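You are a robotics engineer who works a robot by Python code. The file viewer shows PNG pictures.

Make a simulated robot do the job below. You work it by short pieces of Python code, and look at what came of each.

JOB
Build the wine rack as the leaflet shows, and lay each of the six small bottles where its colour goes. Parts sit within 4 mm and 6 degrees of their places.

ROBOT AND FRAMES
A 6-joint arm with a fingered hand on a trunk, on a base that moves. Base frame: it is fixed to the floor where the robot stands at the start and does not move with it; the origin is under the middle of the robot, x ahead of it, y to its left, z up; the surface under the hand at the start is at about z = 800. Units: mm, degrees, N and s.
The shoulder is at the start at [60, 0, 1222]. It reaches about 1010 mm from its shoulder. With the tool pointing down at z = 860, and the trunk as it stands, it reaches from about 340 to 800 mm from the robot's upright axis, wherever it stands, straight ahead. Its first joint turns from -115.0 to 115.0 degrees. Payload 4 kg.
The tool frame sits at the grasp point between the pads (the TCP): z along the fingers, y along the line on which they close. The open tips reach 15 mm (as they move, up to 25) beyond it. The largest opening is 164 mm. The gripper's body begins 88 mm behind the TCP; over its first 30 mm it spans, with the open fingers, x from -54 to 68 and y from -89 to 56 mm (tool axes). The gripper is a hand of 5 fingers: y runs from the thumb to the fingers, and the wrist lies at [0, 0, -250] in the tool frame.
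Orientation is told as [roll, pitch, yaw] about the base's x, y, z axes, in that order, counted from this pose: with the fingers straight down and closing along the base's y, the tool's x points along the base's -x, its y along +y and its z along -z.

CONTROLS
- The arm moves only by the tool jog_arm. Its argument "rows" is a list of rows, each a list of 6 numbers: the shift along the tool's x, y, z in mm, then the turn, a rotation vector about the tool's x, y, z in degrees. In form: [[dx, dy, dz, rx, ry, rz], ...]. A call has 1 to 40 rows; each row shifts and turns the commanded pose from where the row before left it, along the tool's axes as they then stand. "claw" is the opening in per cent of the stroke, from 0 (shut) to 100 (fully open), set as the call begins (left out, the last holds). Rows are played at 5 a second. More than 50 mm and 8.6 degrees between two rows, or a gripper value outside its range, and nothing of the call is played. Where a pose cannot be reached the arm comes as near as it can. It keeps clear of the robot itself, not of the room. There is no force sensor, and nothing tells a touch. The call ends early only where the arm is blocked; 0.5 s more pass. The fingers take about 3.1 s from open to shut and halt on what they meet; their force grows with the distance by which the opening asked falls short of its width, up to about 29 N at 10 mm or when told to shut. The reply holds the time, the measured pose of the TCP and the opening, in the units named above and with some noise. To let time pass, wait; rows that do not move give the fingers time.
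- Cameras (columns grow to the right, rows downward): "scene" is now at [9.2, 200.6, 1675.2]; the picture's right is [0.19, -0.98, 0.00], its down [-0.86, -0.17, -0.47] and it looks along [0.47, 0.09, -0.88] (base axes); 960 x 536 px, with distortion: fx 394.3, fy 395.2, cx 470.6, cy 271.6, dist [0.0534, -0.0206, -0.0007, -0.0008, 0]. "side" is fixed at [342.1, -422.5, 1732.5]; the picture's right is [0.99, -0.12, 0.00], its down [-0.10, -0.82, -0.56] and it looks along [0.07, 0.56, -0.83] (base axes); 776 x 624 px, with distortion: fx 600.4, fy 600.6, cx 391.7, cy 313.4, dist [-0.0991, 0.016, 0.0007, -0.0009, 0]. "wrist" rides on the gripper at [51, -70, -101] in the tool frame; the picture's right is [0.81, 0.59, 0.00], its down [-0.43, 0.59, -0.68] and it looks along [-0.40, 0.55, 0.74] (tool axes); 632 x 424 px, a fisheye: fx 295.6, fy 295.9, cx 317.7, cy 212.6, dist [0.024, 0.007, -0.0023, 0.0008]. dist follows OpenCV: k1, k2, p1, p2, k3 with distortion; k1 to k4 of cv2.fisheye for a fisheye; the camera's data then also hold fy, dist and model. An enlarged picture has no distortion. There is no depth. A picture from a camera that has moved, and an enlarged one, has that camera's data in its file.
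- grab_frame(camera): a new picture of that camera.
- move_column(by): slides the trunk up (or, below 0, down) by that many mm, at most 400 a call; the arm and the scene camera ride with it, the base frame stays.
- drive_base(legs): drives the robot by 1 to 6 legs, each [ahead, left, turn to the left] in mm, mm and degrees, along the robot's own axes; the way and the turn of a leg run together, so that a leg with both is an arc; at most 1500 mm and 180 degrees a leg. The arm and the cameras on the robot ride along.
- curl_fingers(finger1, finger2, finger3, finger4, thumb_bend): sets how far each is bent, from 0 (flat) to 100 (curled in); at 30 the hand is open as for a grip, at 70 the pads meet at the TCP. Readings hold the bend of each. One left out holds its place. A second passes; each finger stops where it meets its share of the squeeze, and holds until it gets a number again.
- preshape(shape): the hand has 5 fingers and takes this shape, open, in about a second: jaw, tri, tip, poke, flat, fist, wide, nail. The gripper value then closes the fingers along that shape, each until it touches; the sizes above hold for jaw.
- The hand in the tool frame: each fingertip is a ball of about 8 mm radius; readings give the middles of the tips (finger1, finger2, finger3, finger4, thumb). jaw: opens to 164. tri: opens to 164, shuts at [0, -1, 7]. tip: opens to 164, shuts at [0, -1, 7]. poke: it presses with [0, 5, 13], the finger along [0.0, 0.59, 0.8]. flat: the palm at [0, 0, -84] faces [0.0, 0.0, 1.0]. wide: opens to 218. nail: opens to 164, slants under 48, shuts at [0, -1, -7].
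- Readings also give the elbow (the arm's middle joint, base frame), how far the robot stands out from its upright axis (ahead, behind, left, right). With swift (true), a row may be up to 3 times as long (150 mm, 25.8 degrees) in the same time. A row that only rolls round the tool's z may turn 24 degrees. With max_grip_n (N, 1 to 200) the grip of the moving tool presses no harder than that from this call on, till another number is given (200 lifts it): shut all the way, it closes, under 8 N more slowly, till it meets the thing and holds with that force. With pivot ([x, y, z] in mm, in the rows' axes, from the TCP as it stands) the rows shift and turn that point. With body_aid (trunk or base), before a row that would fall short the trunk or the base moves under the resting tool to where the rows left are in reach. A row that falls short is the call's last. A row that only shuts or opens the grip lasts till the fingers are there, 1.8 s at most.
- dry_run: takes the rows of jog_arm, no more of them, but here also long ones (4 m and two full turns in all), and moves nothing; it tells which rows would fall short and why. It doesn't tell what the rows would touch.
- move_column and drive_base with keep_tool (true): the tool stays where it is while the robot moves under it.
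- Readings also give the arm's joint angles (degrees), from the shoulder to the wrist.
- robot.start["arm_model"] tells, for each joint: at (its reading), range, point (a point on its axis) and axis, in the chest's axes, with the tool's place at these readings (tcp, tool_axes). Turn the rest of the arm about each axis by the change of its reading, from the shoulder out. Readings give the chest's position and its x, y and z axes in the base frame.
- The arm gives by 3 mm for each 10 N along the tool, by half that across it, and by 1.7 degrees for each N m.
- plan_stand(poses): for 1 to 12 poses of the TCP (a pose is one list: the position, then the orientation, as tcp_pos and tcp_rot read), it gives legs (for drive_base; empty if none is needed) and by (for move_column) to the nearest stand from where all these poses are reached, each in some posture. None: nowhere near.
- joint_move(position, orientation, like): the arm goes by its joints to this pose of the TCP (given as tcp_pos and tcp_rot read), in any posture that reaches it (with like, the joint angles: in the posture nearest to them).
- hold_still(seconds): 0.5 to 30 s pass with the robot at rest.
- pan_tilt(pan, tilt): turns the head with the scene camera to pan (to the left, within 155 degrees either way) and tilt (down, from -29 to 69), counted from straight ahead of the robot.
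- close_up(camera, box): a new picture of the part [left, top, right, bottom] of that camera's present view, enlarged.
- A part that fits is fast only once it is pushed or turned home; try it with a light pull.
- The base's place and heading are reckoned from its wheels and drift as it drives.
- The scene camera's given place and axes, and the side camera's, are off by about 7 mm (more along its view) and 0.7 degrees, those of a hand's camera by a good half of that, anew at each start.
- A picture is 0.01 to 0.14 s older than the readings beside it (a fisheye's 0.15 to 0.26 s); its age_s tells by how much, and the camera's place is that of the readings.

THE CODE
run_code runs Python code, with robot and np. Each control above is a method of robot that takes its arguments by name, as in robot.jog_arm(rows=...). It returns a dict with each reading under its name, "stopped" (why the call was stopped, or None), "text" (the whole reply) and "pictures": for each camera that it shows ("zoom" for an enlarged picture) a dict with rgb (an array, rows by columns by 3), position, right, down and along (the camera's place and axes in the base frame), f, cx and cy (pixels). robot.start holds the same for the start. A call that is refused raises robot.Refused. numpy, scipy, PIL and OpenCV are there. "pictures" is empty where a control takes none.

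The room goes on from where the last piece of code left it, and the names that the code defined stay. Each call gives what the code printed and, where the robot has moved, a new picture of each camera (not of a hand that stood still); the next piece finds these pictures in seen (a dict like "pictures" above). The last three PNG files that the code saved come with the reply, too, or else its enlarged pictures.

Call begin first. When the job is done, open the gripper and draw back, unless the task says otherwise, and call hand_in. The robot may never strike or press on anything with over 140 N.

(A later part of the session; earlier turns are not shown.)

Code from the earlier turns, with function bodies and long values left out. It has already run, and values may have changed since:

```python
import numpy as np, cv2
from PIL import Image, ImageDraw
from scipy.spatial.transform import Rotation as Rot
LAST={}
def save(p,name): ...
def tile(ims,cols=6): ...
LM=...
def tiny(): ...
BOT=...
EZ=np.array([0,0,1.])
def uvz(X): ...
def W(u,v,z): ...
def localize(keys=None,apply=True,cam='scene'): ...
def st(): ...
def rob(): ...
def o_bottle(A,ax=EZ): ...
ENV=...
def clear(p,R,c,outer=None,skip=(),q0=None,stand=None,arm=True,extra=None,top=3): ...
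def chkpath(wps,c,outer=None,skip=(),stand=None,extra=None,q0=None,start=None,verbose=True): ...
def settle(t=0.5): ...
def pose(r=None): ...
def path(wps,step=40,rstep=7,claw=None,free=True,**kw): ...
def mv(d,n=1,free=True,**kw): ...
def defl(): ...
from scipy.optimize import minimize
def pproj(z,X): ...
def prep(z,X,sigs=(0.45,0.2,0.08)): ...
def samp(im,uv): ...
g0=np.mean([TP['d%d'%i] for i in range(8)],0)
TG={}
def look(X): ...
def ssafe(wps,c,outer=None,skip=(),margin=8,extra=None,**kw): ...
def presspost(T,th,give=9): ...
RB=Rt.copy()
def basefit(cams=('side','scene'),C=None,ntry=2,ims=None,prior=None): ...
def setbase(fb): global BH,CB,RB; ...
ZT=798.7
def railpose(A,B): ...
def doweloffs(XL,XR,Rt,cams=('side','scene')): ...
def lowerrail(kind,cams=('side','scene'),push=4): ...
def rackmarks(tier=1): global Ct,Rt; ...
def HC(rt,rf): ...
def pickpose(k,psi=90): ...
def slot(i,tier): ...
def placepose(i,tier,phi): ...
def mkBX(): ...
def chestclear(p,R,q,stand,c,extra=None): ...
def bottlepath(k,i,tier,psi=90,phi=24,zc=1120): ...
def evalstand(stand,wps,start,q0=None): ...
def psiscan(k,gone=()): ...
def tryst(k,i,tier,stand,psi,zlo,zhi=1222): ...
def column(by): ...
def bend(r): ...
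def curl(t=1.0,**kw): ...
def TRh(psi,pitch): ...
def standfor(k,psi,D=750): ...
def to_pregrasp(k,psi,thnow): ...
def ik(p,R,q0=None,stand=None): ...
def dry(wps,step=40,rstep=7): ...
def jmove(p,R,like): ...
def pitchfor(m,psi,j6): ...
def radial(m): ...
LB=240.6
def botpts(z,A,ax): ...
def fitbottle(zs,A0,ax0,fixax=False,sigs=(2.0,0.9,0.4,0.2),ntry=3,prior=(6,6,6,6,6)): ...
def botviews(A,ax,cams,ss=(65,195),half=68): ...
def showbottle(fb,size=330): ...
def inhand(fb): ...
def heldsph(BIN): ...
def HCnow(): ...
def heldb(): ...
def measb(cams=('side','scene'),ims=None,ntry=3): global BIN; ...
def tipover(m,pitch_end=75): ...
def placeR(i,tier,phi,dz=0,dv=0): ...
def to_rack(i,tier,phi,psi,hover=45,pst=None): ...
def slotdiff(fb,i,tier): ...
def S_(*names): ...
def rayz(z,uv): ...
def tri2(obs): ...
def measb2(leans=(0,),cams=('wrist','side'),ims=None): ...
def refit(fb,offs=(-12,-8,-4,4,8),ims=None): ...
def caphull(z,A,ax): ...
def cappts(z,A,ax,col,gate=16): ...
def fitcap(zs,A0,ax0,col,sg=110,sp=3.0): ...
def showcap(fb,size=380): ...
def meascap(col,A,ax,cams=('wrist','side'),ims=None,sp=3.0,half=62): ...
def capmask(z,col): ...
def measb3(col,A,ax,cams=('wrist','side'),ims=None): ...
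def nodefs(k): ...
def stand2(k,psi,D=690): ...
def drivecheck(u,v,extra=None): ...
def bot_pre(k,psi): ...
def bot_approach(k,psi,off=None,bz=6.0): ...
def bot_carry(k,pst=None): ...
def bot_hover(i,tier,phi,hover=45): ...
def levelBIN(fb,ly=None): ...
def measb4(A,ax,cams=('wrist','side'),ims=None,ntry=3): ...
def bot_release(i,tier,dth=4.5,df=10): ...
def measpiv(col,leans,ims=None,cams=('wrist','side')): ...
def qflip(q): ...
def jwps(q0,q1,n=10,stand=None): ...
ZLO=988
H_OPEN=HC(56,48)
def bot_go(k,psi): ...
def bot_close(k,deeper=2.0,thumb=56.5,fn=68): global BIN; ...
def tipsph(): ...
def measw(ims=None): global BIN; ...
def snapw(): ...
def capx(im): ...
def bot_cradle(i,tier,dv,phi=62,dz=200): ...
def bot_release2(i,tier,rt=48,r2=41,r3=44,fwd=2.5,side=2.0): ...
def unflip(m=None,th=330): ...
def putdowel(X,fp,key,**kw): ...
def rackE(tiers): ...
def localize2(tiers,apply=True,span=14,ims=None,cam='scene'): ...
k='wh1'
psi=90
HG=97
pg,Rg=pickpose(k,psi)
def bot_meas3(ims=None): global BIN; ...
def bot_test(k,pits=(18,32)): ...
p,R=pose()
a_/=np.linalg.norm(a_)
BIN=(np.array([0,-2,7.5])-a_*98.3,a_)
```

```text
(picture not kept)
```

```python
for phi in(14,18,22): print(phi,ik(*placeR(1,2,phi),[10,40,0,100,140,-40,110]))
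bot_cradle(1,2,0)
hs=np.vstack([heldsph(BIN),tipsph()])
ssafe([placeR(1,2,56,100,-6),placeR(1,2,44,50,-4)],HCnow(),extra=hs,step=14,margin=4);settle();st();print(LAST['fingertips'])
A,ax=heldb();ims=[];fb=measb4(A,ax,ims=ims);inhand(fb);slotdiff(fb,1,2);Image.fromarray(ims[0]).save('a.png')
```

```text
14 (array([ 15.96,  41.83,   0.  ,  93.63, 160.47, -38.87,  80.65]), 0.1024076085198591)
18 (array([ 14.39,  41.48,   0.  ,  95.22, 153.31, -37.64,  87.99]), 0.07113709095908934)
22 (array([ 12.83,  41.37,   0.  ,  96.62, 145.84, -37.09,  95.71]), 0.0329475884266094)
[  0.35  29.1    0.   112.48 100.27 -61.69 138.39] 0.10233170941992506
path [(70.9, 'rose', 'held'), (90.1, 'B2', 'held'), (92.8, 'N2', 'held'), (123.5, 'leaflet', 'thtip')] ikerr 0.0 qmin [  0.   6. 113.   6. -62.  93.] qmax [  4.  29. 139. 100. -45. 138.]
t 1402.3 tcp [ 734.95  -66.49 1098.98] uvz [ 425.05  603.24 1098.98] rpy [-61.95  -1.82  39.47] w 104.0 J [0.4, 28.5, 0.0, 113.1, 100.2, -61.4, 138.0]
[[117.3, -38.0, -14.5], [30.0, 30.7, 17.3], [-19.0, 34.3, 15.8], [20.0, 6.8, -46.9], [0.2, -35.9, 6.6]]
path [(13.6, 'B2', 'held'), (29.0, 'N2', 'held'), (63.4, 's11', 'held'), (69.0, 'rose', 'held')] ikerr 0.0 qmin [  1.  31. 103. 101. -60. 128.] qmax [  5.  38. 111. 114. -47. 138.]
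t 1406.3 tcp [ 764.54  -44.33 1000.11] uvz [ 420.66  639.94 1000.11] rpy [-44.06  -1.97  38.64] w 104.0 J [4.9, 38.0, 0.0, 103.3, 114.0, -47.1, 127.9]
[[117.3, -38.0, -14.5], [30.0, 30.7, 17.3], [-19.0, 34.3, 15.8], [20.0, 6.8, -46.9], [0.2, -35.9, 6.6]]
in hand: grip at 100.8 axis y,z [-0.71  5.1 ] lean y,z [-2.25 -0.16] [('wrist', 26), ('wrist', 26), ('side', 44), ('side', 103)] [199, 198, 186]
vs slot: at back rail [-3.19 -1.03 51.14] at front rail [ 0.24 -0.99 50.34]
at 1406 s; pictures: scene, wrist, side, a.png
```

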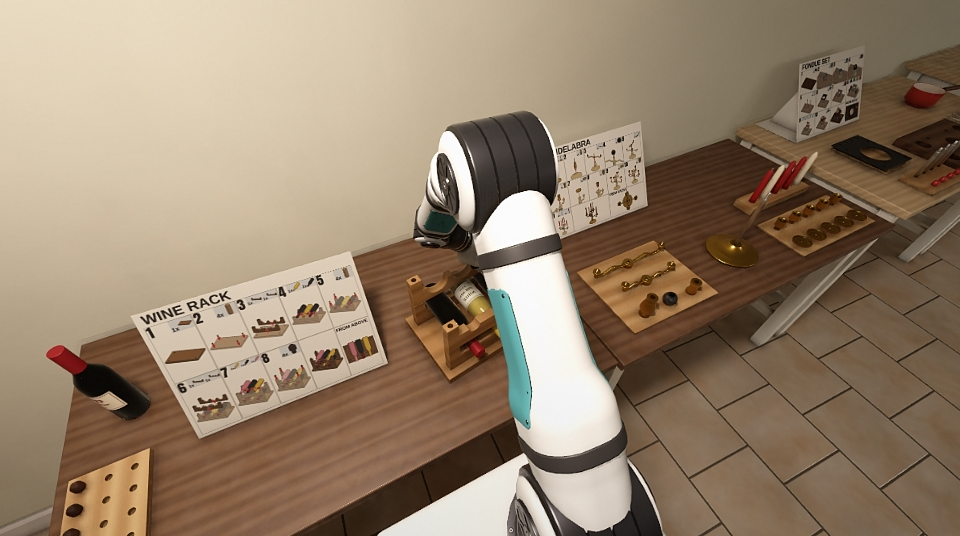

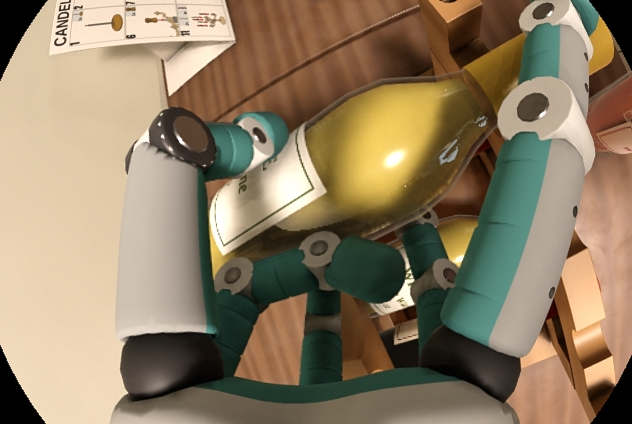

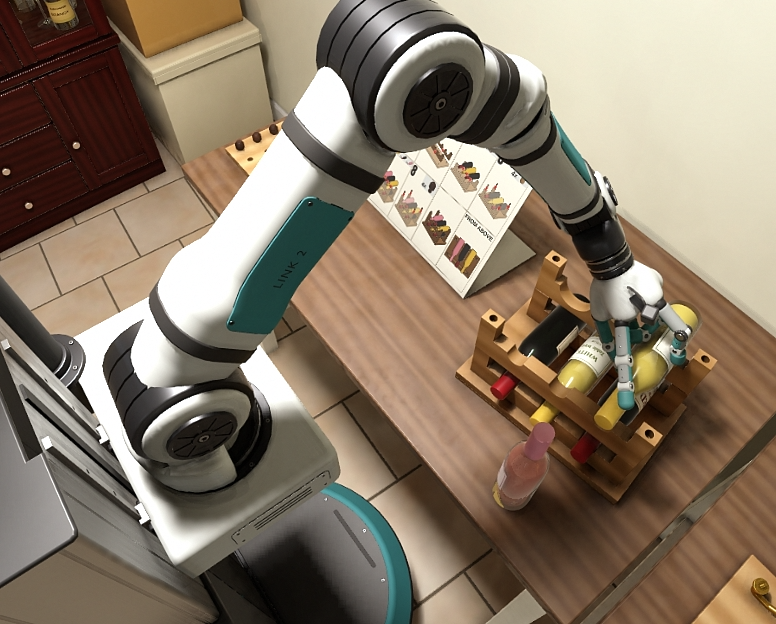

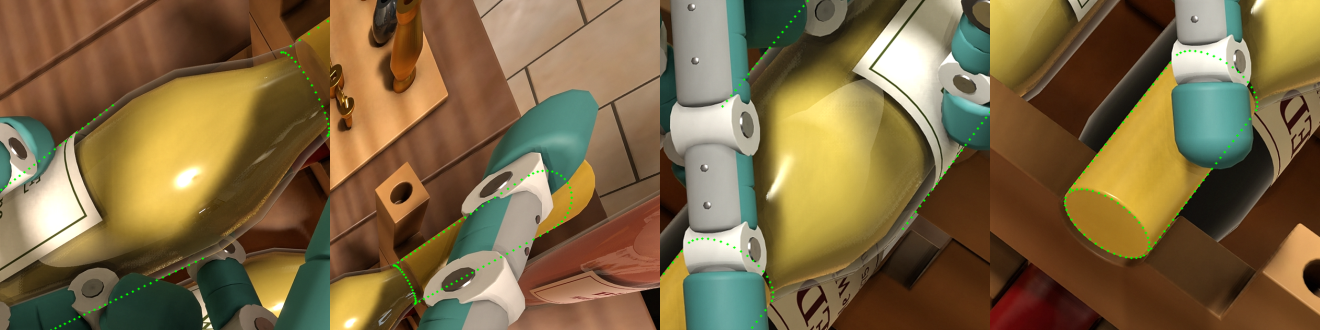

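```python
def measb5(A,ax,ims=None,cams=('wrist','side'),ts=(0,-3,-6,3)):
    zs=botviews(A,ax,cams,ss=(125,212),half=50);o=[z for z in zs if z['cam']=='side'][0]['position']
    f0=fitbottle(zs,A,ax,ntry=2,sigs=(1.2,0.6,0.35,0.2),prior=(3,3,3,3,3));best=f0;out=[]
    for t in ts:
        T=f0['A']+f0['ax']*LB;B=f0['A']+f0['ax']*100
        T=T+(T-o)/np.linalg.norm(T-o)*t;B=B+(B-o)/np.linalg.norm(B-o)*t*0.6;a=(T-B)/np.linalg.norm(T-B)
        f=fitbottle(zs,T-a*LB,a,ntry=1,sigs=(0.6,0.35,0.2),prior=(2,2,2,3,3));out.append((t,f['alt'][0],f['score'][1][1]))
        if max(f['alt'])>max(best['alt']): best=f
    print(out)
    if ims is not None: ims.append(showbottle(best,330))
    return best
ims=[];fb=measb5(A,ax,ims);inhand(fb);slotdiff(fb,1,2);Image.fromarray(ims[0]).save('a.png')
```

```text
[(0, 199, 27), (-3, 210, 36), (-6, 218, 53), (3, 199, 26)]
in hand: grip at 98.0 axis y,z [-2.07  3.44] lean y,z [-2.99 -0.91] [('wrist', 17), ('wrist', 53), ('side', 43), ('side', 104)] [218]
vs slot: at back rail [-3.3  -3.9  52.29] at front rail [ 0.14 -3.85 54.43]
at 1406 s; pictures: a.png
```

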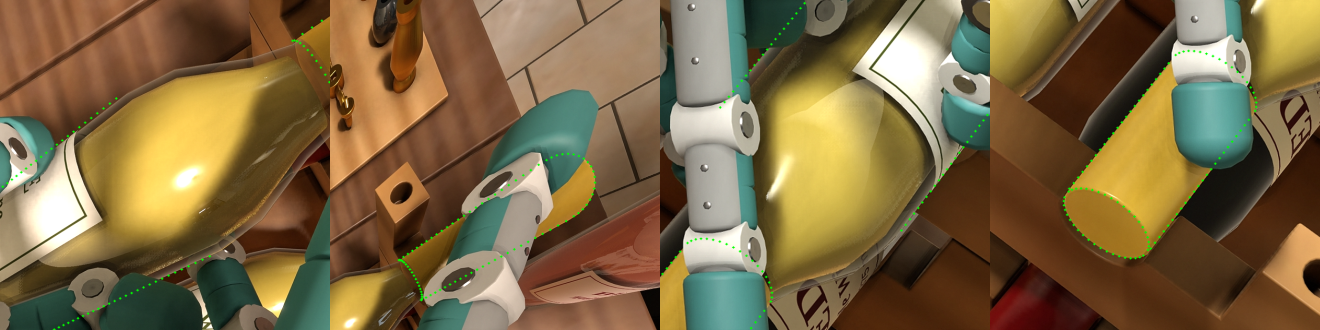

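```python
a_=np.array([1,np.radians(-2.6),np.radians(-1.0)]);a_/=np.linalg.norm(a_);BIN=(np.array([0,-2.0,4.5])-a_*98.0,a_)
print(clear(*placeR(1,2,20,0,-2),HCnow(),arm=False,extra=tipsph(),top=3)[0])
ssafe([placeR(1,2,32,40,-3),placeR(1,2,20,18,-2.5)],HCnow(),extra=tipsph(),step=6,rstep=2.5,margin=2);settle();st();print(LAST['fingertips'],defl())
A,ax=heldb();ims=[];fb=measb5(A,ax,ims);inhand(fb);slotdiff(fb,1,2);Image.fromarray(ims[0]).save('a.png')
```

```text
[(0.1, 'B2', 'f3'), (10.1, 'N2', 'f1tip'), (24.9, 's11', 'held')]
path [(8.8, 'B2', 'f3'), (10.1, 'N2', 'f1tip'), (41.5, 's11', 'held'), (52.0, 's01', 'held')] ikerr 0.1 qmin [  7.  37.  97. 122. -44.  92.] qmax [ 14.  39. 102. 150. -39. 121.]
t 1410.5 tcp [767.55 -45.32 967.59] uvz [423.02 642.06 967.59] rpy [-19.86  -1.83  36.84] w 104.0 J [13.9, 39.2, 0.0, 96.7, 150.9, -38.7, 91.3]
[[117.3, -38.0, -14.5], [30.5, 30.1, 17.1], [-19.0, 34.3, 15.8], [20.0, 6.8, -46.9], [0.2, -35.9, 6.6]] [1.26 0.97 0.01]
[(0, 226, 38), (-3, 212, 31), (-6, 220, 44), (3, 227, 37)]
in hand: grip at 100.3 axis y,z [-0.11  8.14] lean y,z [-3.5  -1.48] [('wrist', 32), ('wrist', 37), ('side', 51), ('side', 106)] [227]
vs slot: at back rail [-1.19  0.24 13.16] at front rail [ 0.79  0.27 15.26]
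at 1411 s; pictures: scene, wrist, side, a.png
```

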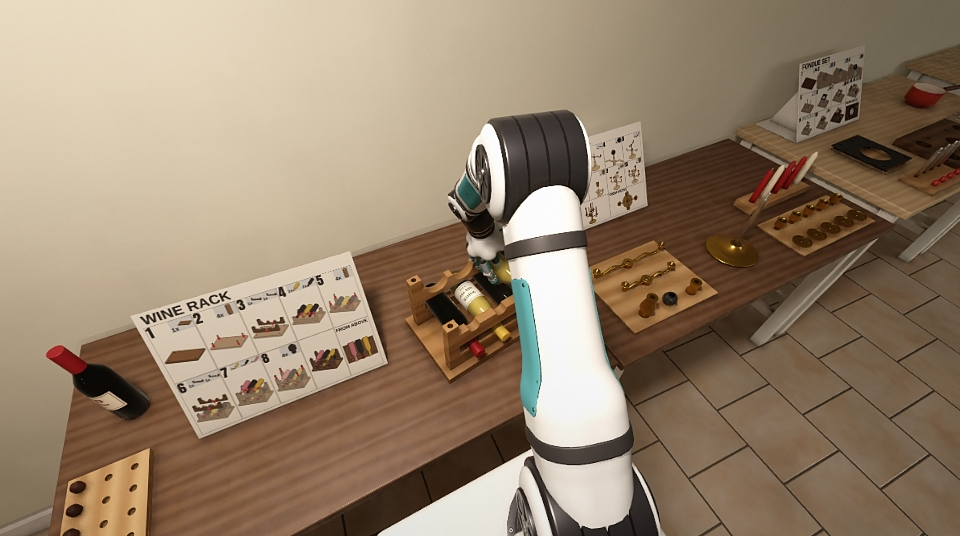

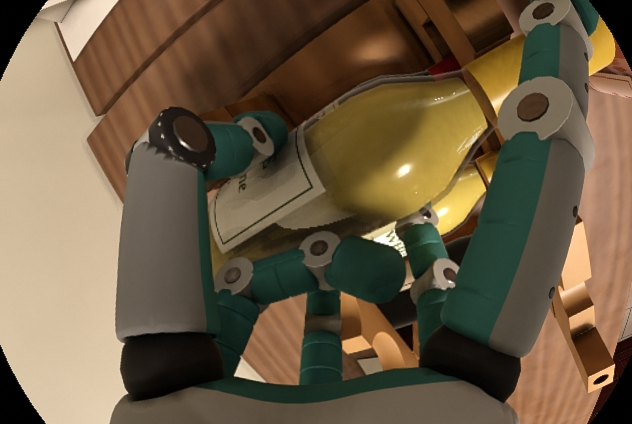

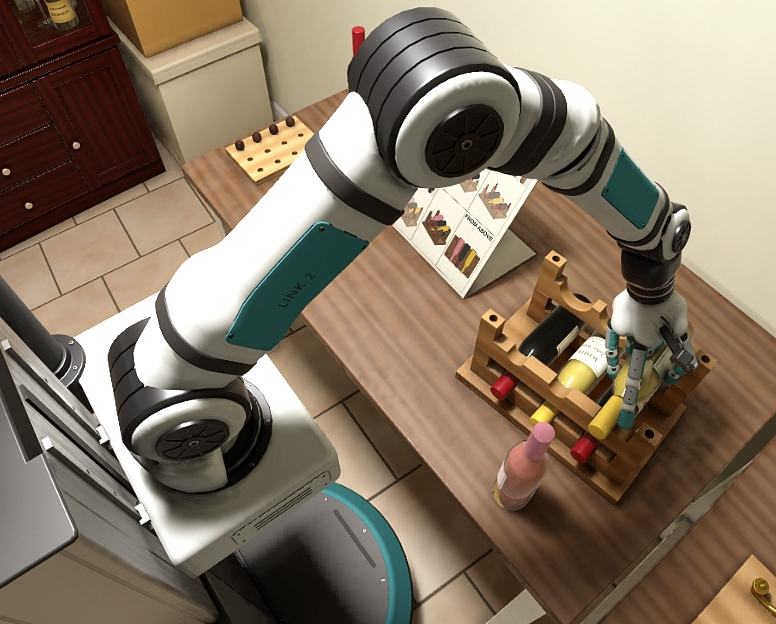

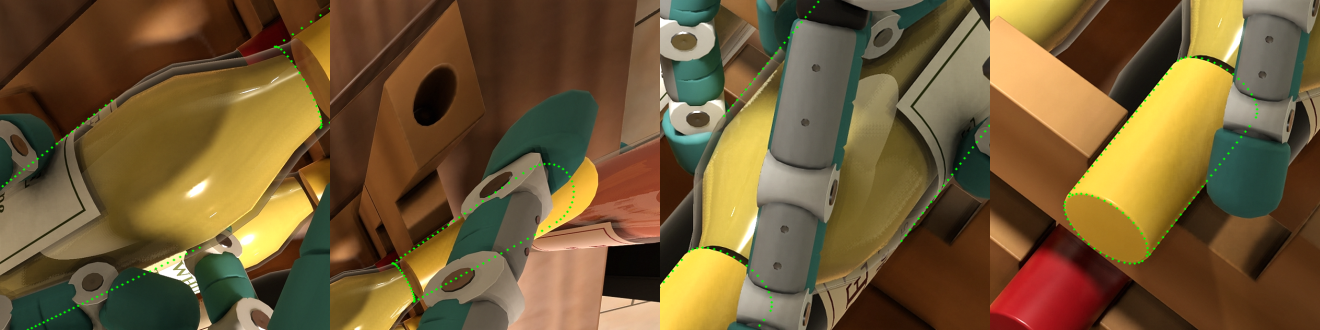

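```python
def axial(i,tier,cams=('side',),ims=None):
    A0,ax0=slot(i,tier);zs=botviews(A0,ax0,cams,ss=(125,212),half=50)
    prs=[prep(z,z['at'],(0.8,0.3,0.2))[0] for z in zs]
    def sc(x,lev):
        A=A0+RB@[x[0],x[1],0];ax=ax0+RB[:,0]*(x[2]-x[0])/205;ax=ax/np.linalg.norm(ax);s=0
        for z,g in zip(zs,prs):
            P,T,Wt=botpts(z,A,ax);a=pproj(z,P);t=pproj(z,P+T)-a;t/=np.linalg.norm(t,axis=1)[:,None]+1e-9
            gx,gy=g[lev];s+=(np.tanh(np.linalg.norm(samp(gx,a)*t[:,1:]-samp(gy,a)*t[:,:1],axis=1)/0.4)*Wt).sum()
        return -s+0.5*x[0]**2
    x=np.array(min((sc((0,b,c),0),0,b,c) for b in np.arange(-9,9.1,0.7) for c in(-2,-1,0,1,2))[1:])
    for lev in(1,2): x=minimize(sc,x,args=(lev,),method='Nelder-Mead',options=dict(initial_simplex=np.vstack([x,x+np.eye(3)*0.3]),xatol=0.03)).x
    print('slot',i,tier,'lateral bottom/neck',x[[0,2]],'axial',round(x[1],2),'score',round(-sc(x,2)))
    if ims is not None:
        ax=ax0+RB[:,0]*(x[2]-x[0])/205;ims.append(showbottle(dict(zs=zs,A=A0+RB@[x[0],x[1],0],ax=ax/np.linalg.norm(ax)),330))
    return x[1]
p,R=pose()
for dz in (9,12,14,16,18):
    path([(p-[0,0,dz],R)],step=2,free=False);settle();d=defl();print(dz,d,LAST['fingertips'][1:3],LAST['fingertips'][4])
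    if d[2]>1.4 and dz>=14: break
ims=[];axial(1,2,ims=ims);fb=measb5(*slot(1,2),ims);inhand(fb);slotdiff(fb,1,2);save(tile(ims,1),'a.png')
```

```text
9 [-1.7  -0.43 -0.39] [[30.5, 30.1, 17.1], [-19.0, 34.3, 15.8]] [0.2, -35.9, 6.6]
12 [-0.09 -0.58 -0.19] [[30.5, 30.1, 17.1], [-19.7, 34.5, 16.3]] [0.2, -35.9, 6.6]
14 [ 0.18 -0.05  1.21] [[30.5, 30.1, 17.1], [-19.7, 34.5, 16.3]] [0.2, -35.9, 6.6]
16 [-0.09 -0.14  1.21] [[30.5, 30.1, 17.1], [-20.0, 32.9, 15.9]] [0.2, -35.9, 6.6]
18 [-0.41 -0.76  2.51] [[30.5, 30.4, 16.3], [-19.3, 31.9, 15.2]] [0.2, -37.2, 5.4]
slot 1 2 lateral bottom/neck [-0.27 -0.13] axial -1.88 score 171
[(0, 225, 41), (-3, 208, 31), (-6, 218, 42), (3, 205, 38)]
in hand: grip at 100.7 axis y,z [-1.23  5.59] lean y,z [-2.2  0.2] [('wrist', 30), ('wrist', 41), ('side', 46), ('side', 107)] [225]
vs slot: at back rail [-0.38  0.56 -0.09] at front rail [-0.23  0.6  -3.66]
at 1417 s; pictures: scene, wrist, side, a.png
```

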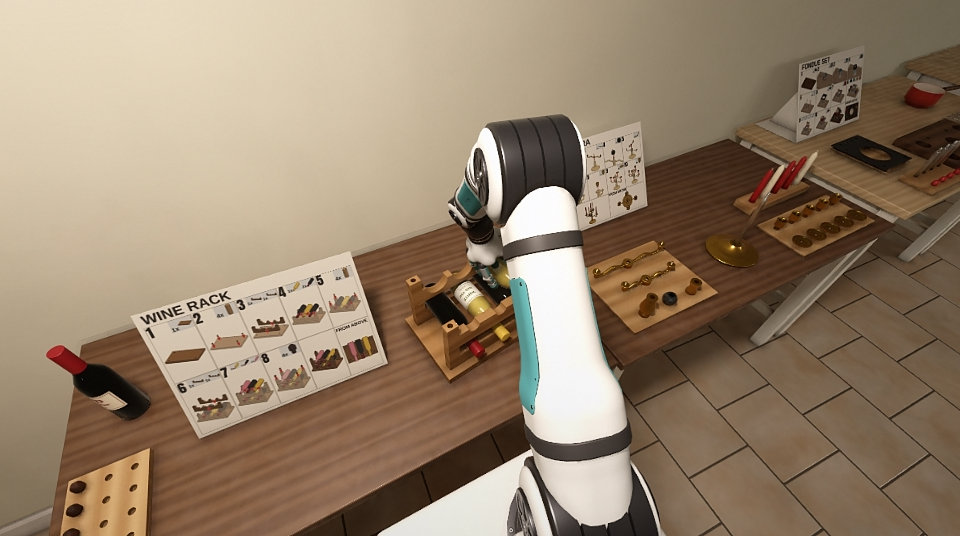

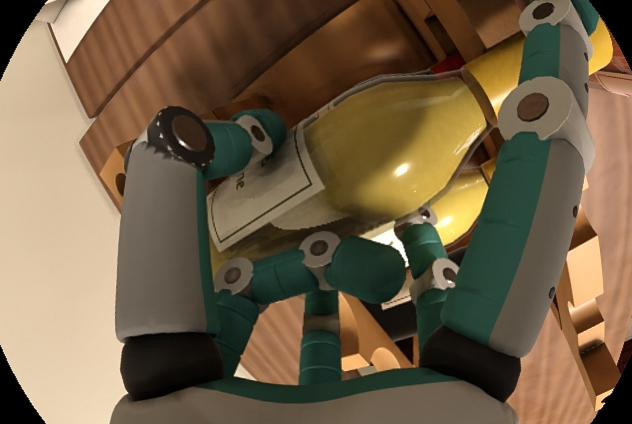

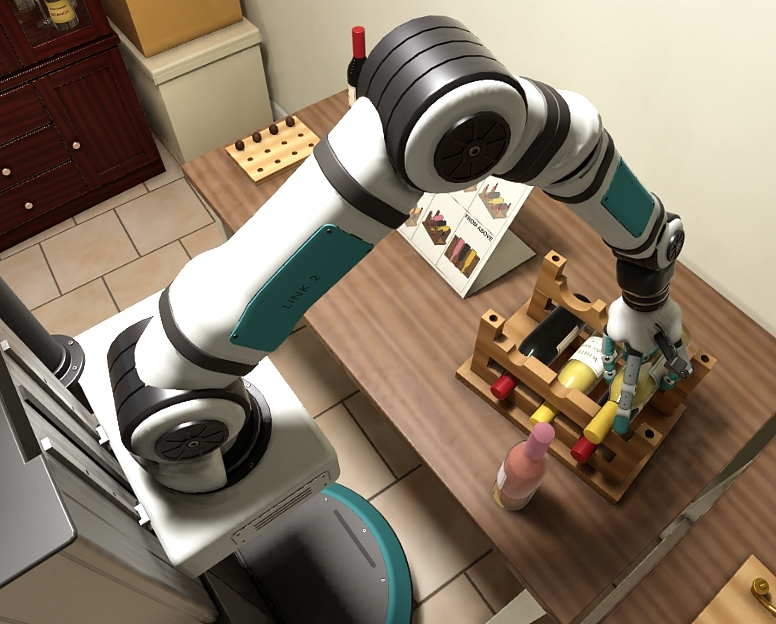

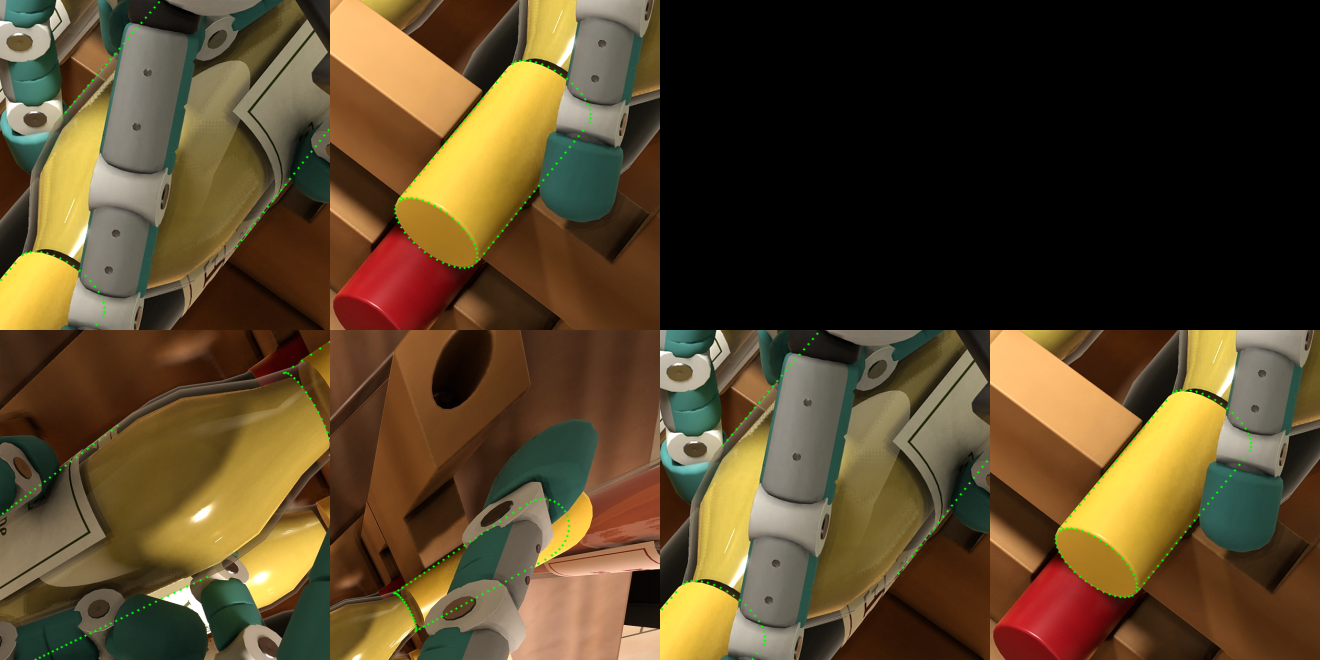

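```python
mv([0,0,3],2,free=False);mv(RB[:,1]*1.5,2,free=False);mv([0,0,-1.5],1,free=False);settle();print(defl());axial(1,2)
def bot_release3(i,tier,rt=47,r2=38,r3=43,fwd=2.5,side=2.5):
    curl(0.8,thumb_bend=bend(rt),finger2=bend(r2),finger3=bend(r3))
    ENV['s%d%d'%(i,tier)]=o_bottle(*slot(i,tier));p,R=pose();print(defl());axial(i,tier)
    p1=p-RB[:,1]*fwd+R[:,1]*side-R[:,2]*3
    print(clear(p,R,HCnow(),arm=False,top=4)[0],clear(p1,R,HCnow(),arm=False,top=4)[0])
    w_,e,q=chkpath([(p1,R),(p1-R[:,2]*12,R),(p1-R[:,2]*60,R),(p1-R[:,2]*60+[0,0,100],R)],HCnow())
    if w_[0][0]<-4: raise RuntimeError('tight retreat')
    path([(p1,R),(p1-R[:,2]*24,R)],step=4,free=False);path([(p1-R[:,2]*60,R),(p1-R[:,2]*60+[0,0,100],R)],step=20);settle();st()
    ims=[];axial(i,tier,ims=ims);fb=measb4(*slot(i,tier),ims=ims);slotdiff(fb,i,tier);save(tile(ims,1),'a.png')
bot_release3(1,2)
```

```text
[ 0.2  -0.86  0.81]
slot 1 2 lateral bottom/neck [-0.38  0.4 ] axial 0.29 score 173
bend [0.0, 48.0, 52.0, 100.0, 51.0] tips [[117.3, -38.0, -14.5], [25.1, 43.4, 16.3], [-27.2, 35.3, 6.8], [20.0, 6.8, -46.9], [0.4, -45.4, 7.0]]
[-0.61 -0.89  0.91]
slot 1 2 lateral bottom/neck [ 1.06 -0.14] axial 0.76 score 183
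[(-3.4, 'B2', 'f3'), (-2.7, 's12', 'f3tip'), (10.0, 'N2', 'f1tip'), (36.6, 's01', 'f2tip')] [(-1.0, 'B2', 'f3'), (-0.1, 's12', 'f3tip'), (13.4, 'N2', 'f1tip'), (36.8, 's01', 'f2tip')]
path [(-1.0, 'B2', 'f3'), (-0.1, 's12', 'f3tip'), (13.4, 'N2', 'f1tip'), (36.8, 's01', 'f2tip')] ikerr 0.0 qmin [ 12.  26.  96. 150. -53.  85.] qmax [ 13.  41.  99. 157. -38.  93.]
t 1426.7 tcp [ 750.84  -27.54 1109.33] uvz [ 399.27  636.48 1109.33] rpy [-19.86  -1.83  36.84] w 104.2 J [11.6, 25.2, 0.0, 95.9, 157.1, -52.7, 84.6]
slot 1 2 lateral bottom/neck [ 0.99 -0.18] axial 0.77 score 222
vs slot: at back rail [ 0.69 -0.2  -4.22] at front rail [ 0.   -0.11  1.24]
at 1427 s; pictures: scene, wrist, side, a.png
```

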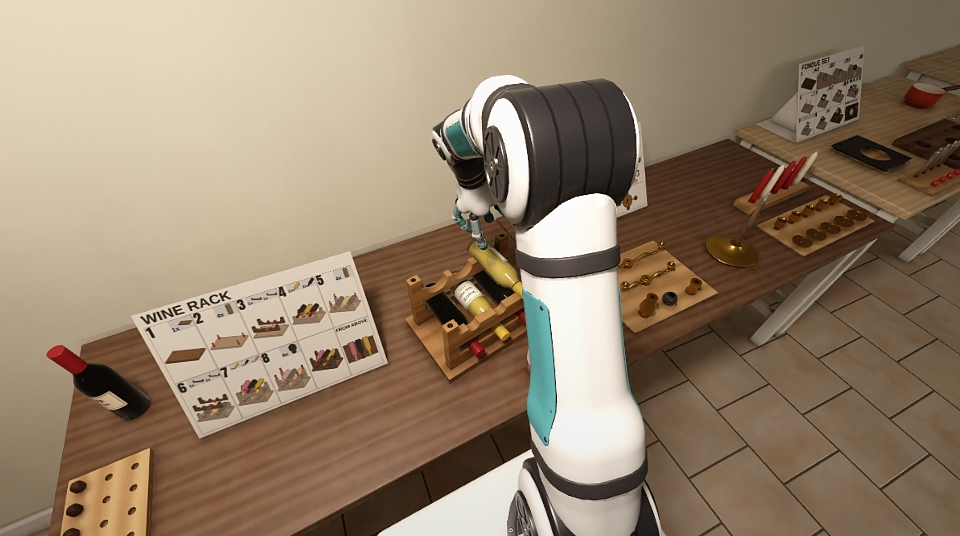

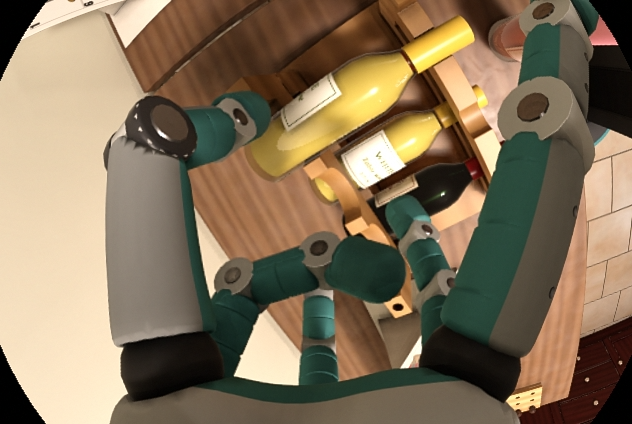

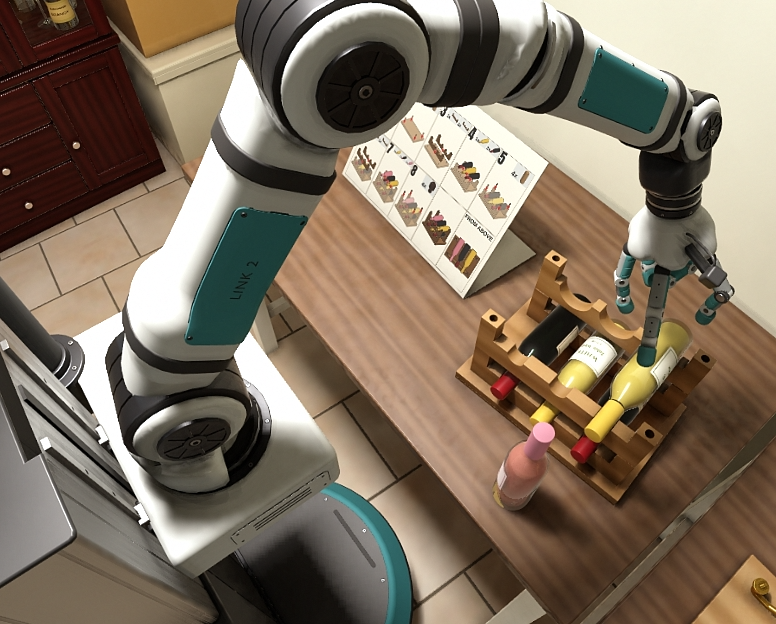

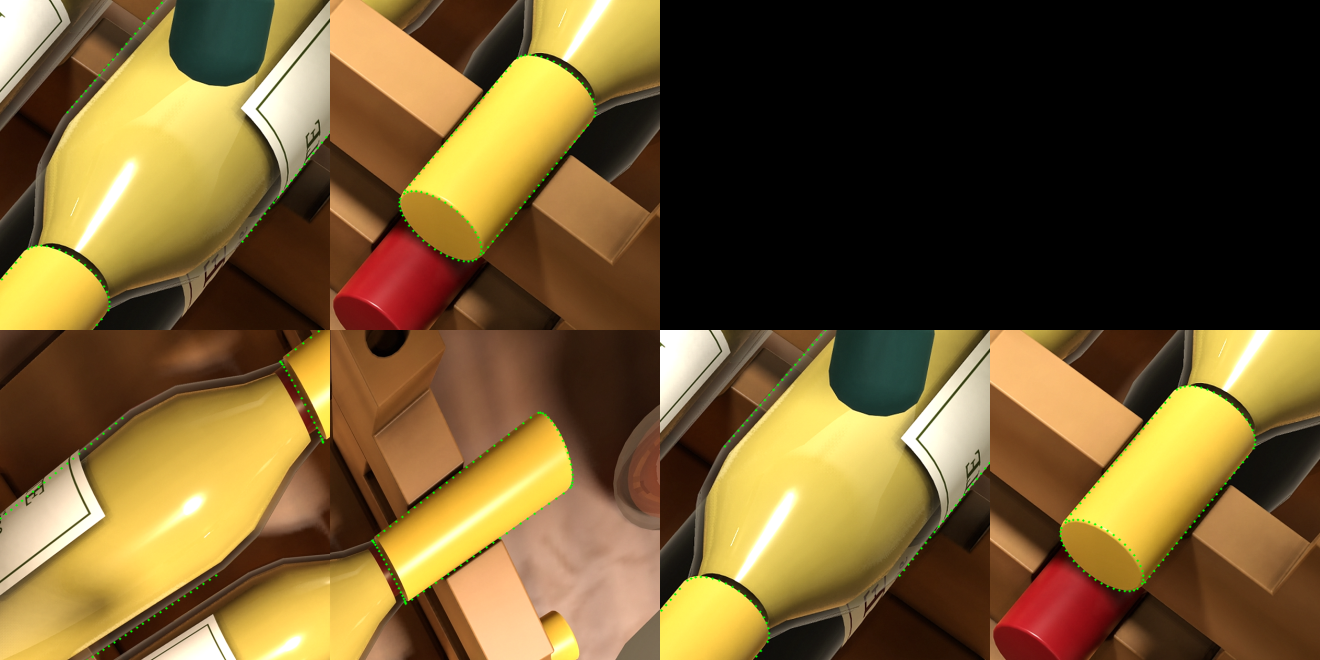

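```python
unflip(th=300)
k='red3';HG=99
for psi in (82,86,90,94,98):
    pg,Rg=pickpose(k,psi);u,v=stand2(k,psi)
    print(psi,(round(u),round(v)),min(clear(pg-Rg[:,2]*d,Rg,H_OPEN,q0=[0,28,0,130,0,-70,90],stand=(u,v,0,ZLO),skip=(k,'table'),top=1)[0][0] for d in(0,25,50,80,120)))
tiny()
```

```text
path [(135.9, 's12', 'f2tip'), (141.1, 'rose', 'f1tip'), (147.0, 'leaflet', 'f3'), (155.2, 'B2', 'f3tip')] ikerr 0.0 qmin [ -3.   7.  94. 157. -63.  83.] qmax [ 11.  24. 108. 158. -55.  96.]
joint path (110.4, 'leaflet', 'f3tip') [  6.9    9.51   0.   103.18  -0.03  67.3  -37.36] 9.200263438779021e-05
joint_move took 7.6 [7.0, 9.3, 0.0, 103.4, 0.0, 67.3, -37.2]
t 1436.6 tcp [ 613.69   50.07 1189.8 ] uvz [ 263.48  556.51 1189.8 ] rpy [  0.1   -0.1  -30.11] w 104.2 J [7.0, 9.3, 0.0, 103.4, 0.0, 67.3, -37.3]
82 (-554, 4) (14.6, 'c0', 'wrist')
86 (-506, -1) (26.8, 'c0', 'wrist')
90 (-458, -3) (27.7, 'tray', 'palm')
94 (-409, -1) (27.7, 'tray', 'palm')
98 (-362, 4) (27.2, 'leaflet', 'f3')
at 1437 s; pictures: scene, wrist, side, t.png
```

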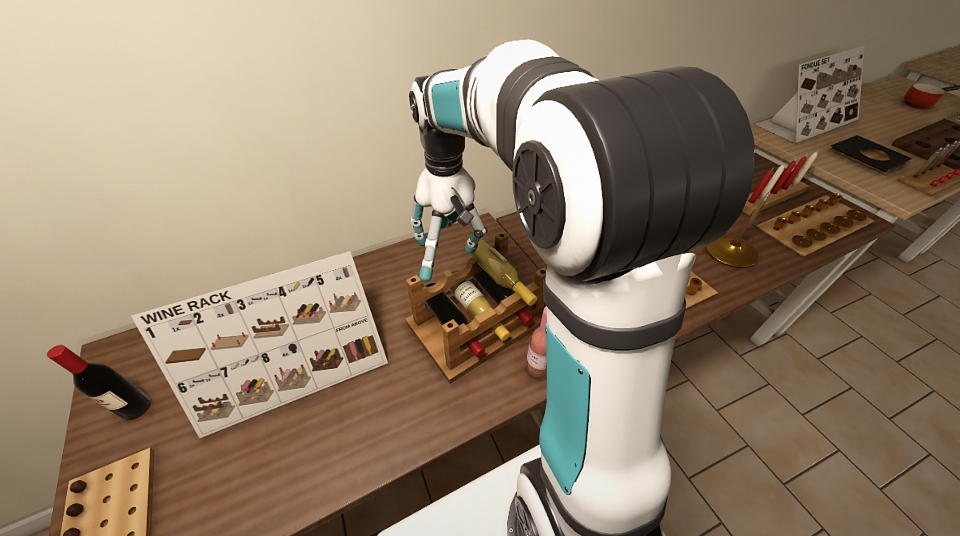

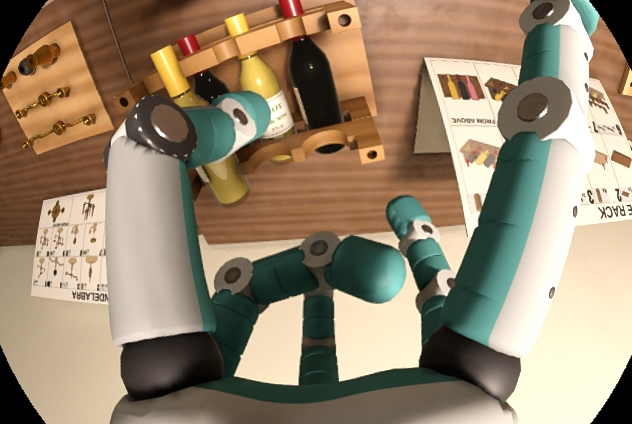

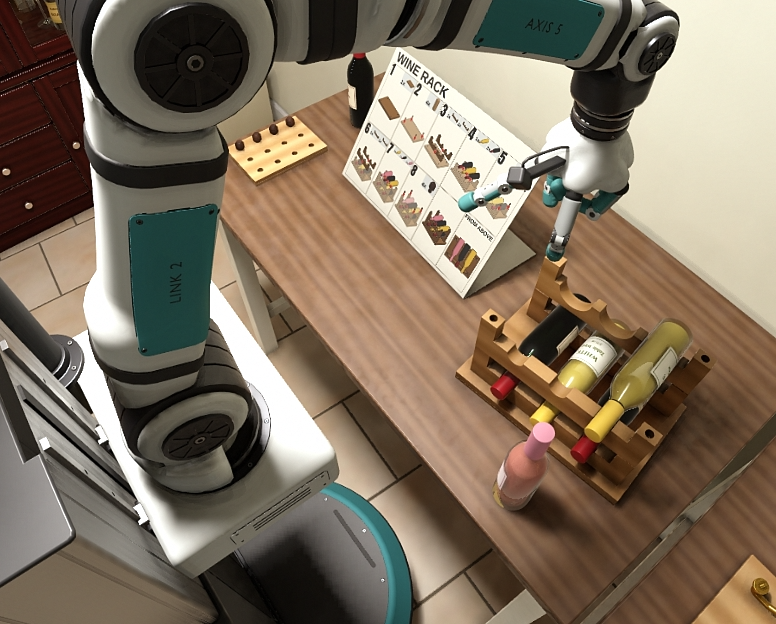

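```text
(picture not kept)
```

```python
psi=92
bot_go(k,psi);look(W(-450,600,850))
LMr=dict(LM);LMt={j:list(np.r_[TG[j][:2],g0[2]-20.3]) for j in('d0','d3','d4','d7','d1','d6')}
LM.update(LMt);localize(keys=list(LMt),apply=False);A0=np.r_[BOT[k],ZT]
for cam in('side','scene'):
    fb=fitbottle(botviews(A0,EZ,(cam,)),A0,EZ,fixax=True,prior=(8,8,0.3,6,6),ntry=4);print(cam,uvz(fb['A']-A0),fb['score'])
tiny()
```

```text
path [(155.3, 'leaflet', 'f3'), (164.6, 'N2', 'thtip'), (177.7, 'B2', 'f3tip'), (185.2, 'rose', 'th')] ikerr 0.0 qmin [  2.   7. 106.  -0.  63. -37.] qmax [  7.  11. 110.  -0.  64. -33.]
bend [0.0, 50.0, 50.0, 100.0, 46.0] tips [[117.3, -38.0, -14.5], [29.3, 39.8, 7.1], [-28.5, 39.9, 5.6], [20.0, 6.8, -46.9], [0.5, -57.0, 6.4]]
drive clearance (160.6, 'leaflet', 'f3')
robot (array([-451.44,  -11.48]), np.float64(-0.7132034853583527)) None
(array([-451.44,  -11.48]), np.float64(-0.7132034853583527))
localize ['d0', 'd3', 'd4', 'd7', 'd1', 'd6'] shift [ 7.23 -5.6 ] rot 0.358 res [0.05 0.06 0.05 0.05 0.02 0.02]
side [-0.12  0.7  -0.05] [('side', 57), ('side', 136)]
scene [-6.89 -2.56  0.01] [('scene', 69), ('scene', 71)]
at 1450 s; pictures: scene, wrist, side, t.png
```

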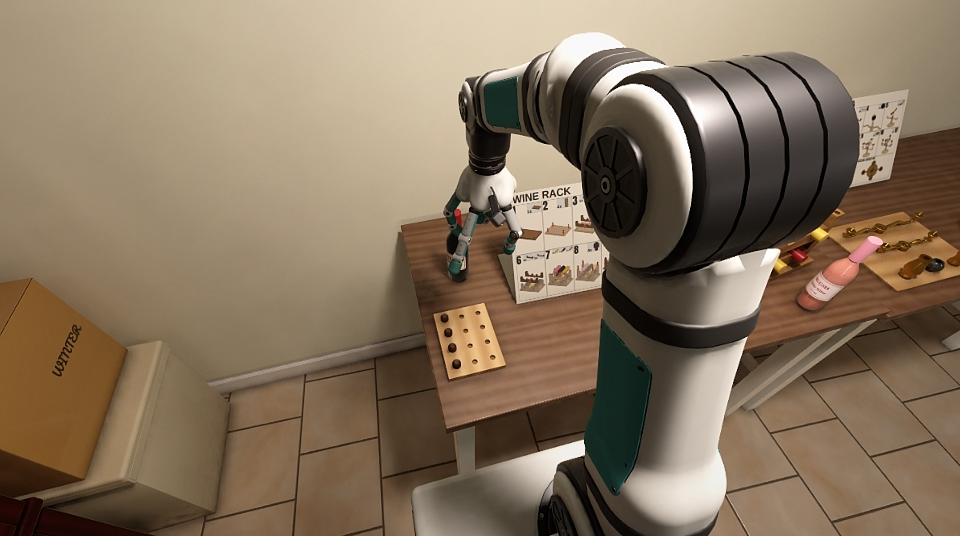

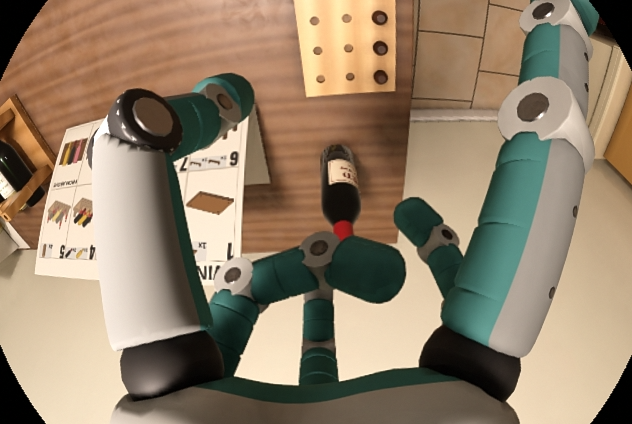

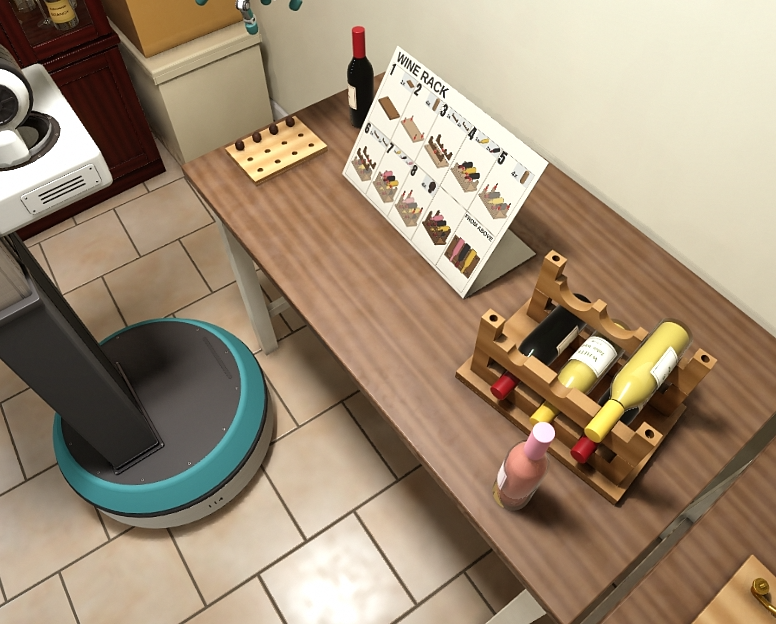

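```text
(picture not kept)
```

```python
localize(keys=list(LMt));LM.clear();LM.update(LMr);print(rob())
bot_pre(k,psi)
pg,Rg=pickpose(k,psi);z=Rg[:,2];print(clear(*pose(),H_OPEN)[0])
fb=fitbottle(botviews(A0,EZ,('wrist',)),A0,EZ,fixax=True,ntry=5);print('wrist',Rg.T@(fb['A']-A0),fb['score'],fb['alt'])
save(showbottle(fb),'b.png')
```

```text
localize ['d0', 'd3', 'd4', 'd7', 'd1', 'd6'] shift [ 7.23 -5.6 ] rot 0.358 res [0.05 0.06 0.05 0.04 0.02 0.02]
(array([-439.65,   -7.89]), np.float64(-0.3550917991225724))
path [(104.6, 'red3', 'f1tip'), (106.2, 'leaflet', 'f2'), (287.4, 'c3', 'thtip'), (288.7, 'c2', 'thtip')] ikerr 0.0 qmin [ -1.  14.  94.  -0.  64. -21.] qmax [ -1.  22. 103.  -0.  64.  88.]
90.22272697741968 53.0 [ -0.54   3.53   0.   126.19  -0.12  13.26  90.12] 36.0 [ -0.54   2.25   0.   137.31   0.1  -13.58  89.9 ]
path [(122.5, 'red3', 'f1tip'), (127.3, 'leaflet', 'f1'), (287.7, 'c3', 'thtip'), (291.2, 'c2', 'thtip')] ikerr 0.0 qmin [ -1.   4. 103.  -0.  13.  88.] qmax [ -0.  16. 126.   0.  52.  90.]
path [(137.2, 'leaflet', 'f1tip'), (154.4, 'red3', 'thtip'), (289.4, 'tray', 'f3tip'), (289.8, 'c3', 'thtip')] ikerr 0.1 qmin [ -1.   2. 132.   0. -14.  88.] qmax [ -1.   2. 137.   2.   0.  90.]
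joint_move took 1.3 [-0.4, 2.1, 0.0, 137.4, 0.3, -13.5, 89.7]
path [(117.6, 'leaflet', 'f3tip'), (126.7, 'red3', 'f3tip'), (255.7, 'c2', 'palm'), (255.8, 'c1', 'palm')] ikerr 0.0 qmin [ -0.   5. 141.  -3. -76.  91.] qmax [  1.  25. 143.  -1. -29.  91.]
column (37.7, 'tray', 'palm')
t 1462.5 tcp [317.13 692.89 906.9 ] uvz [-441.5   621.09  906.9 ] rpy [   3.7    89.9  -144.16] w 105.5 J [0.9, 25.4, 0.0, 141.3, -3.4, -76.8, 90.8]
[(37.0, 'tray', 'palm'), (42.9, 'leaflet', 'f3'), (53.3, 'table', 'palm')]
wrist [2.12 0.96 4.06] [('wrist', 63), ('wrist', 127)] [191, 191, 191, 191, 191]
at 1463 s; pictures: scene, wrist, side, b.png
```

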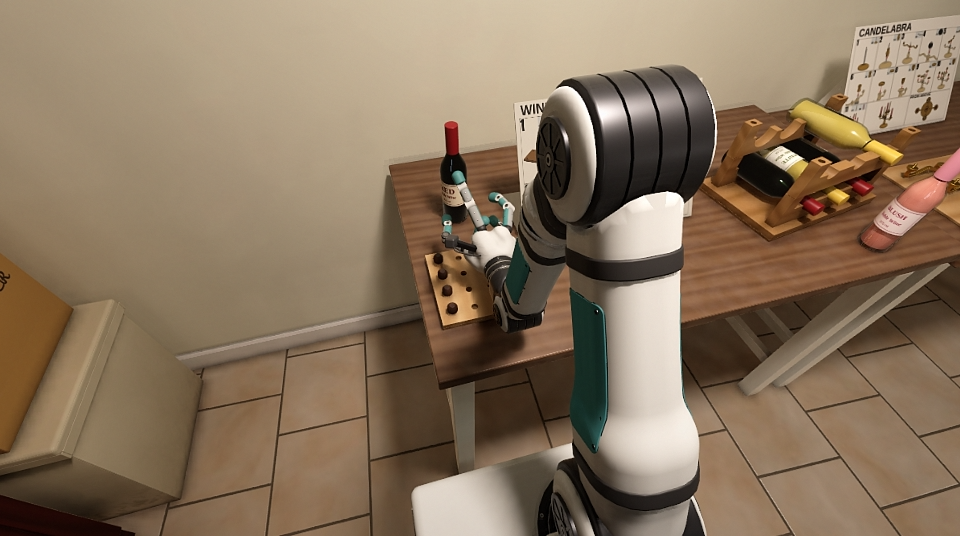

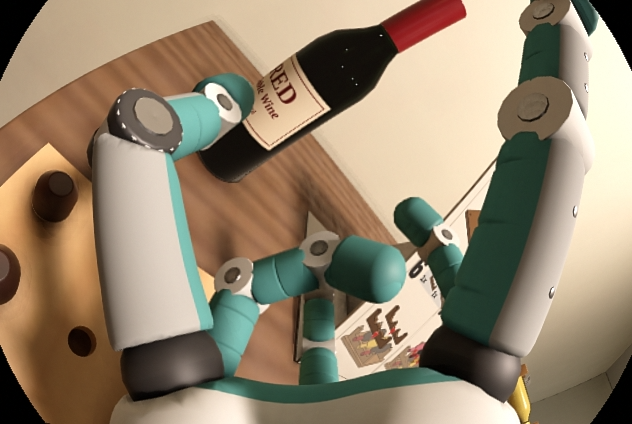

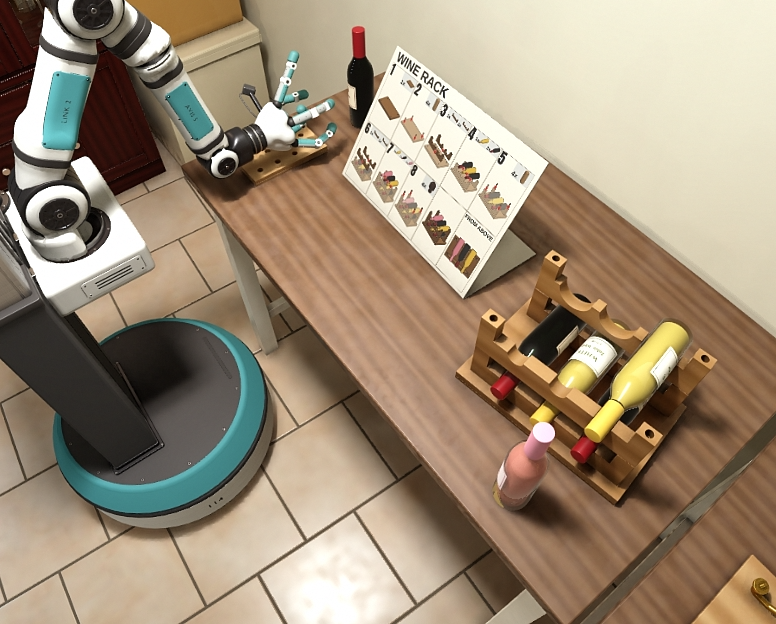

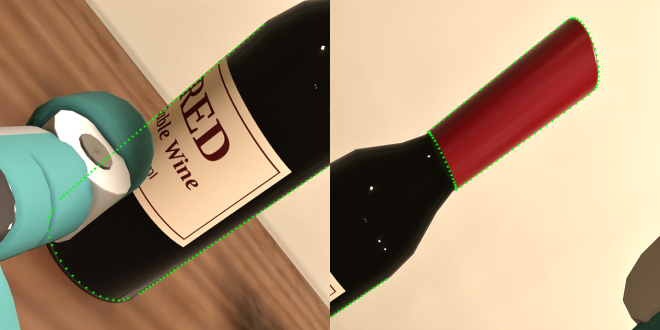

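```python
HG=102
fb=bot_approach(k,psi,Rg@[2,0.8,3],bz=3.0);print(LAST['fingertips'])
```

```text
path [(32.5, 'red3', 'thtip'), (32.7, 'tray', 'palm'), (41.0, 'leaflet', 'f3'), (49.0, 'table', 'palm')] ikerr 0.0 qmin [  0.  27. 130.  -3. -75.  91.] qmax [  0.  31. 138.  -3. -71.  91.]
wrist [2.5  1.   3.58] [('wrist', 57), ('wrist', 127)] [162, 182, 184]
wrist [2.28 2.16 5.1 ] [('wrist', 65), ('wrist', 94)] [158, 158, 158]
bottle in tool [ -0.06 -13.6    2.32] [('wrist', 44), ('wrist', 79)] [120, 120, 123]
[[117.3, -38.0, -14.5], [29.2, 38.0, 6.9], [-28.5, 39.9, 5.6], [20.4, 7.2, -47.2], [0.5, -57.0, 6.4]]
at 1469 s; pictures: scene, wrist, side, z1.png
```

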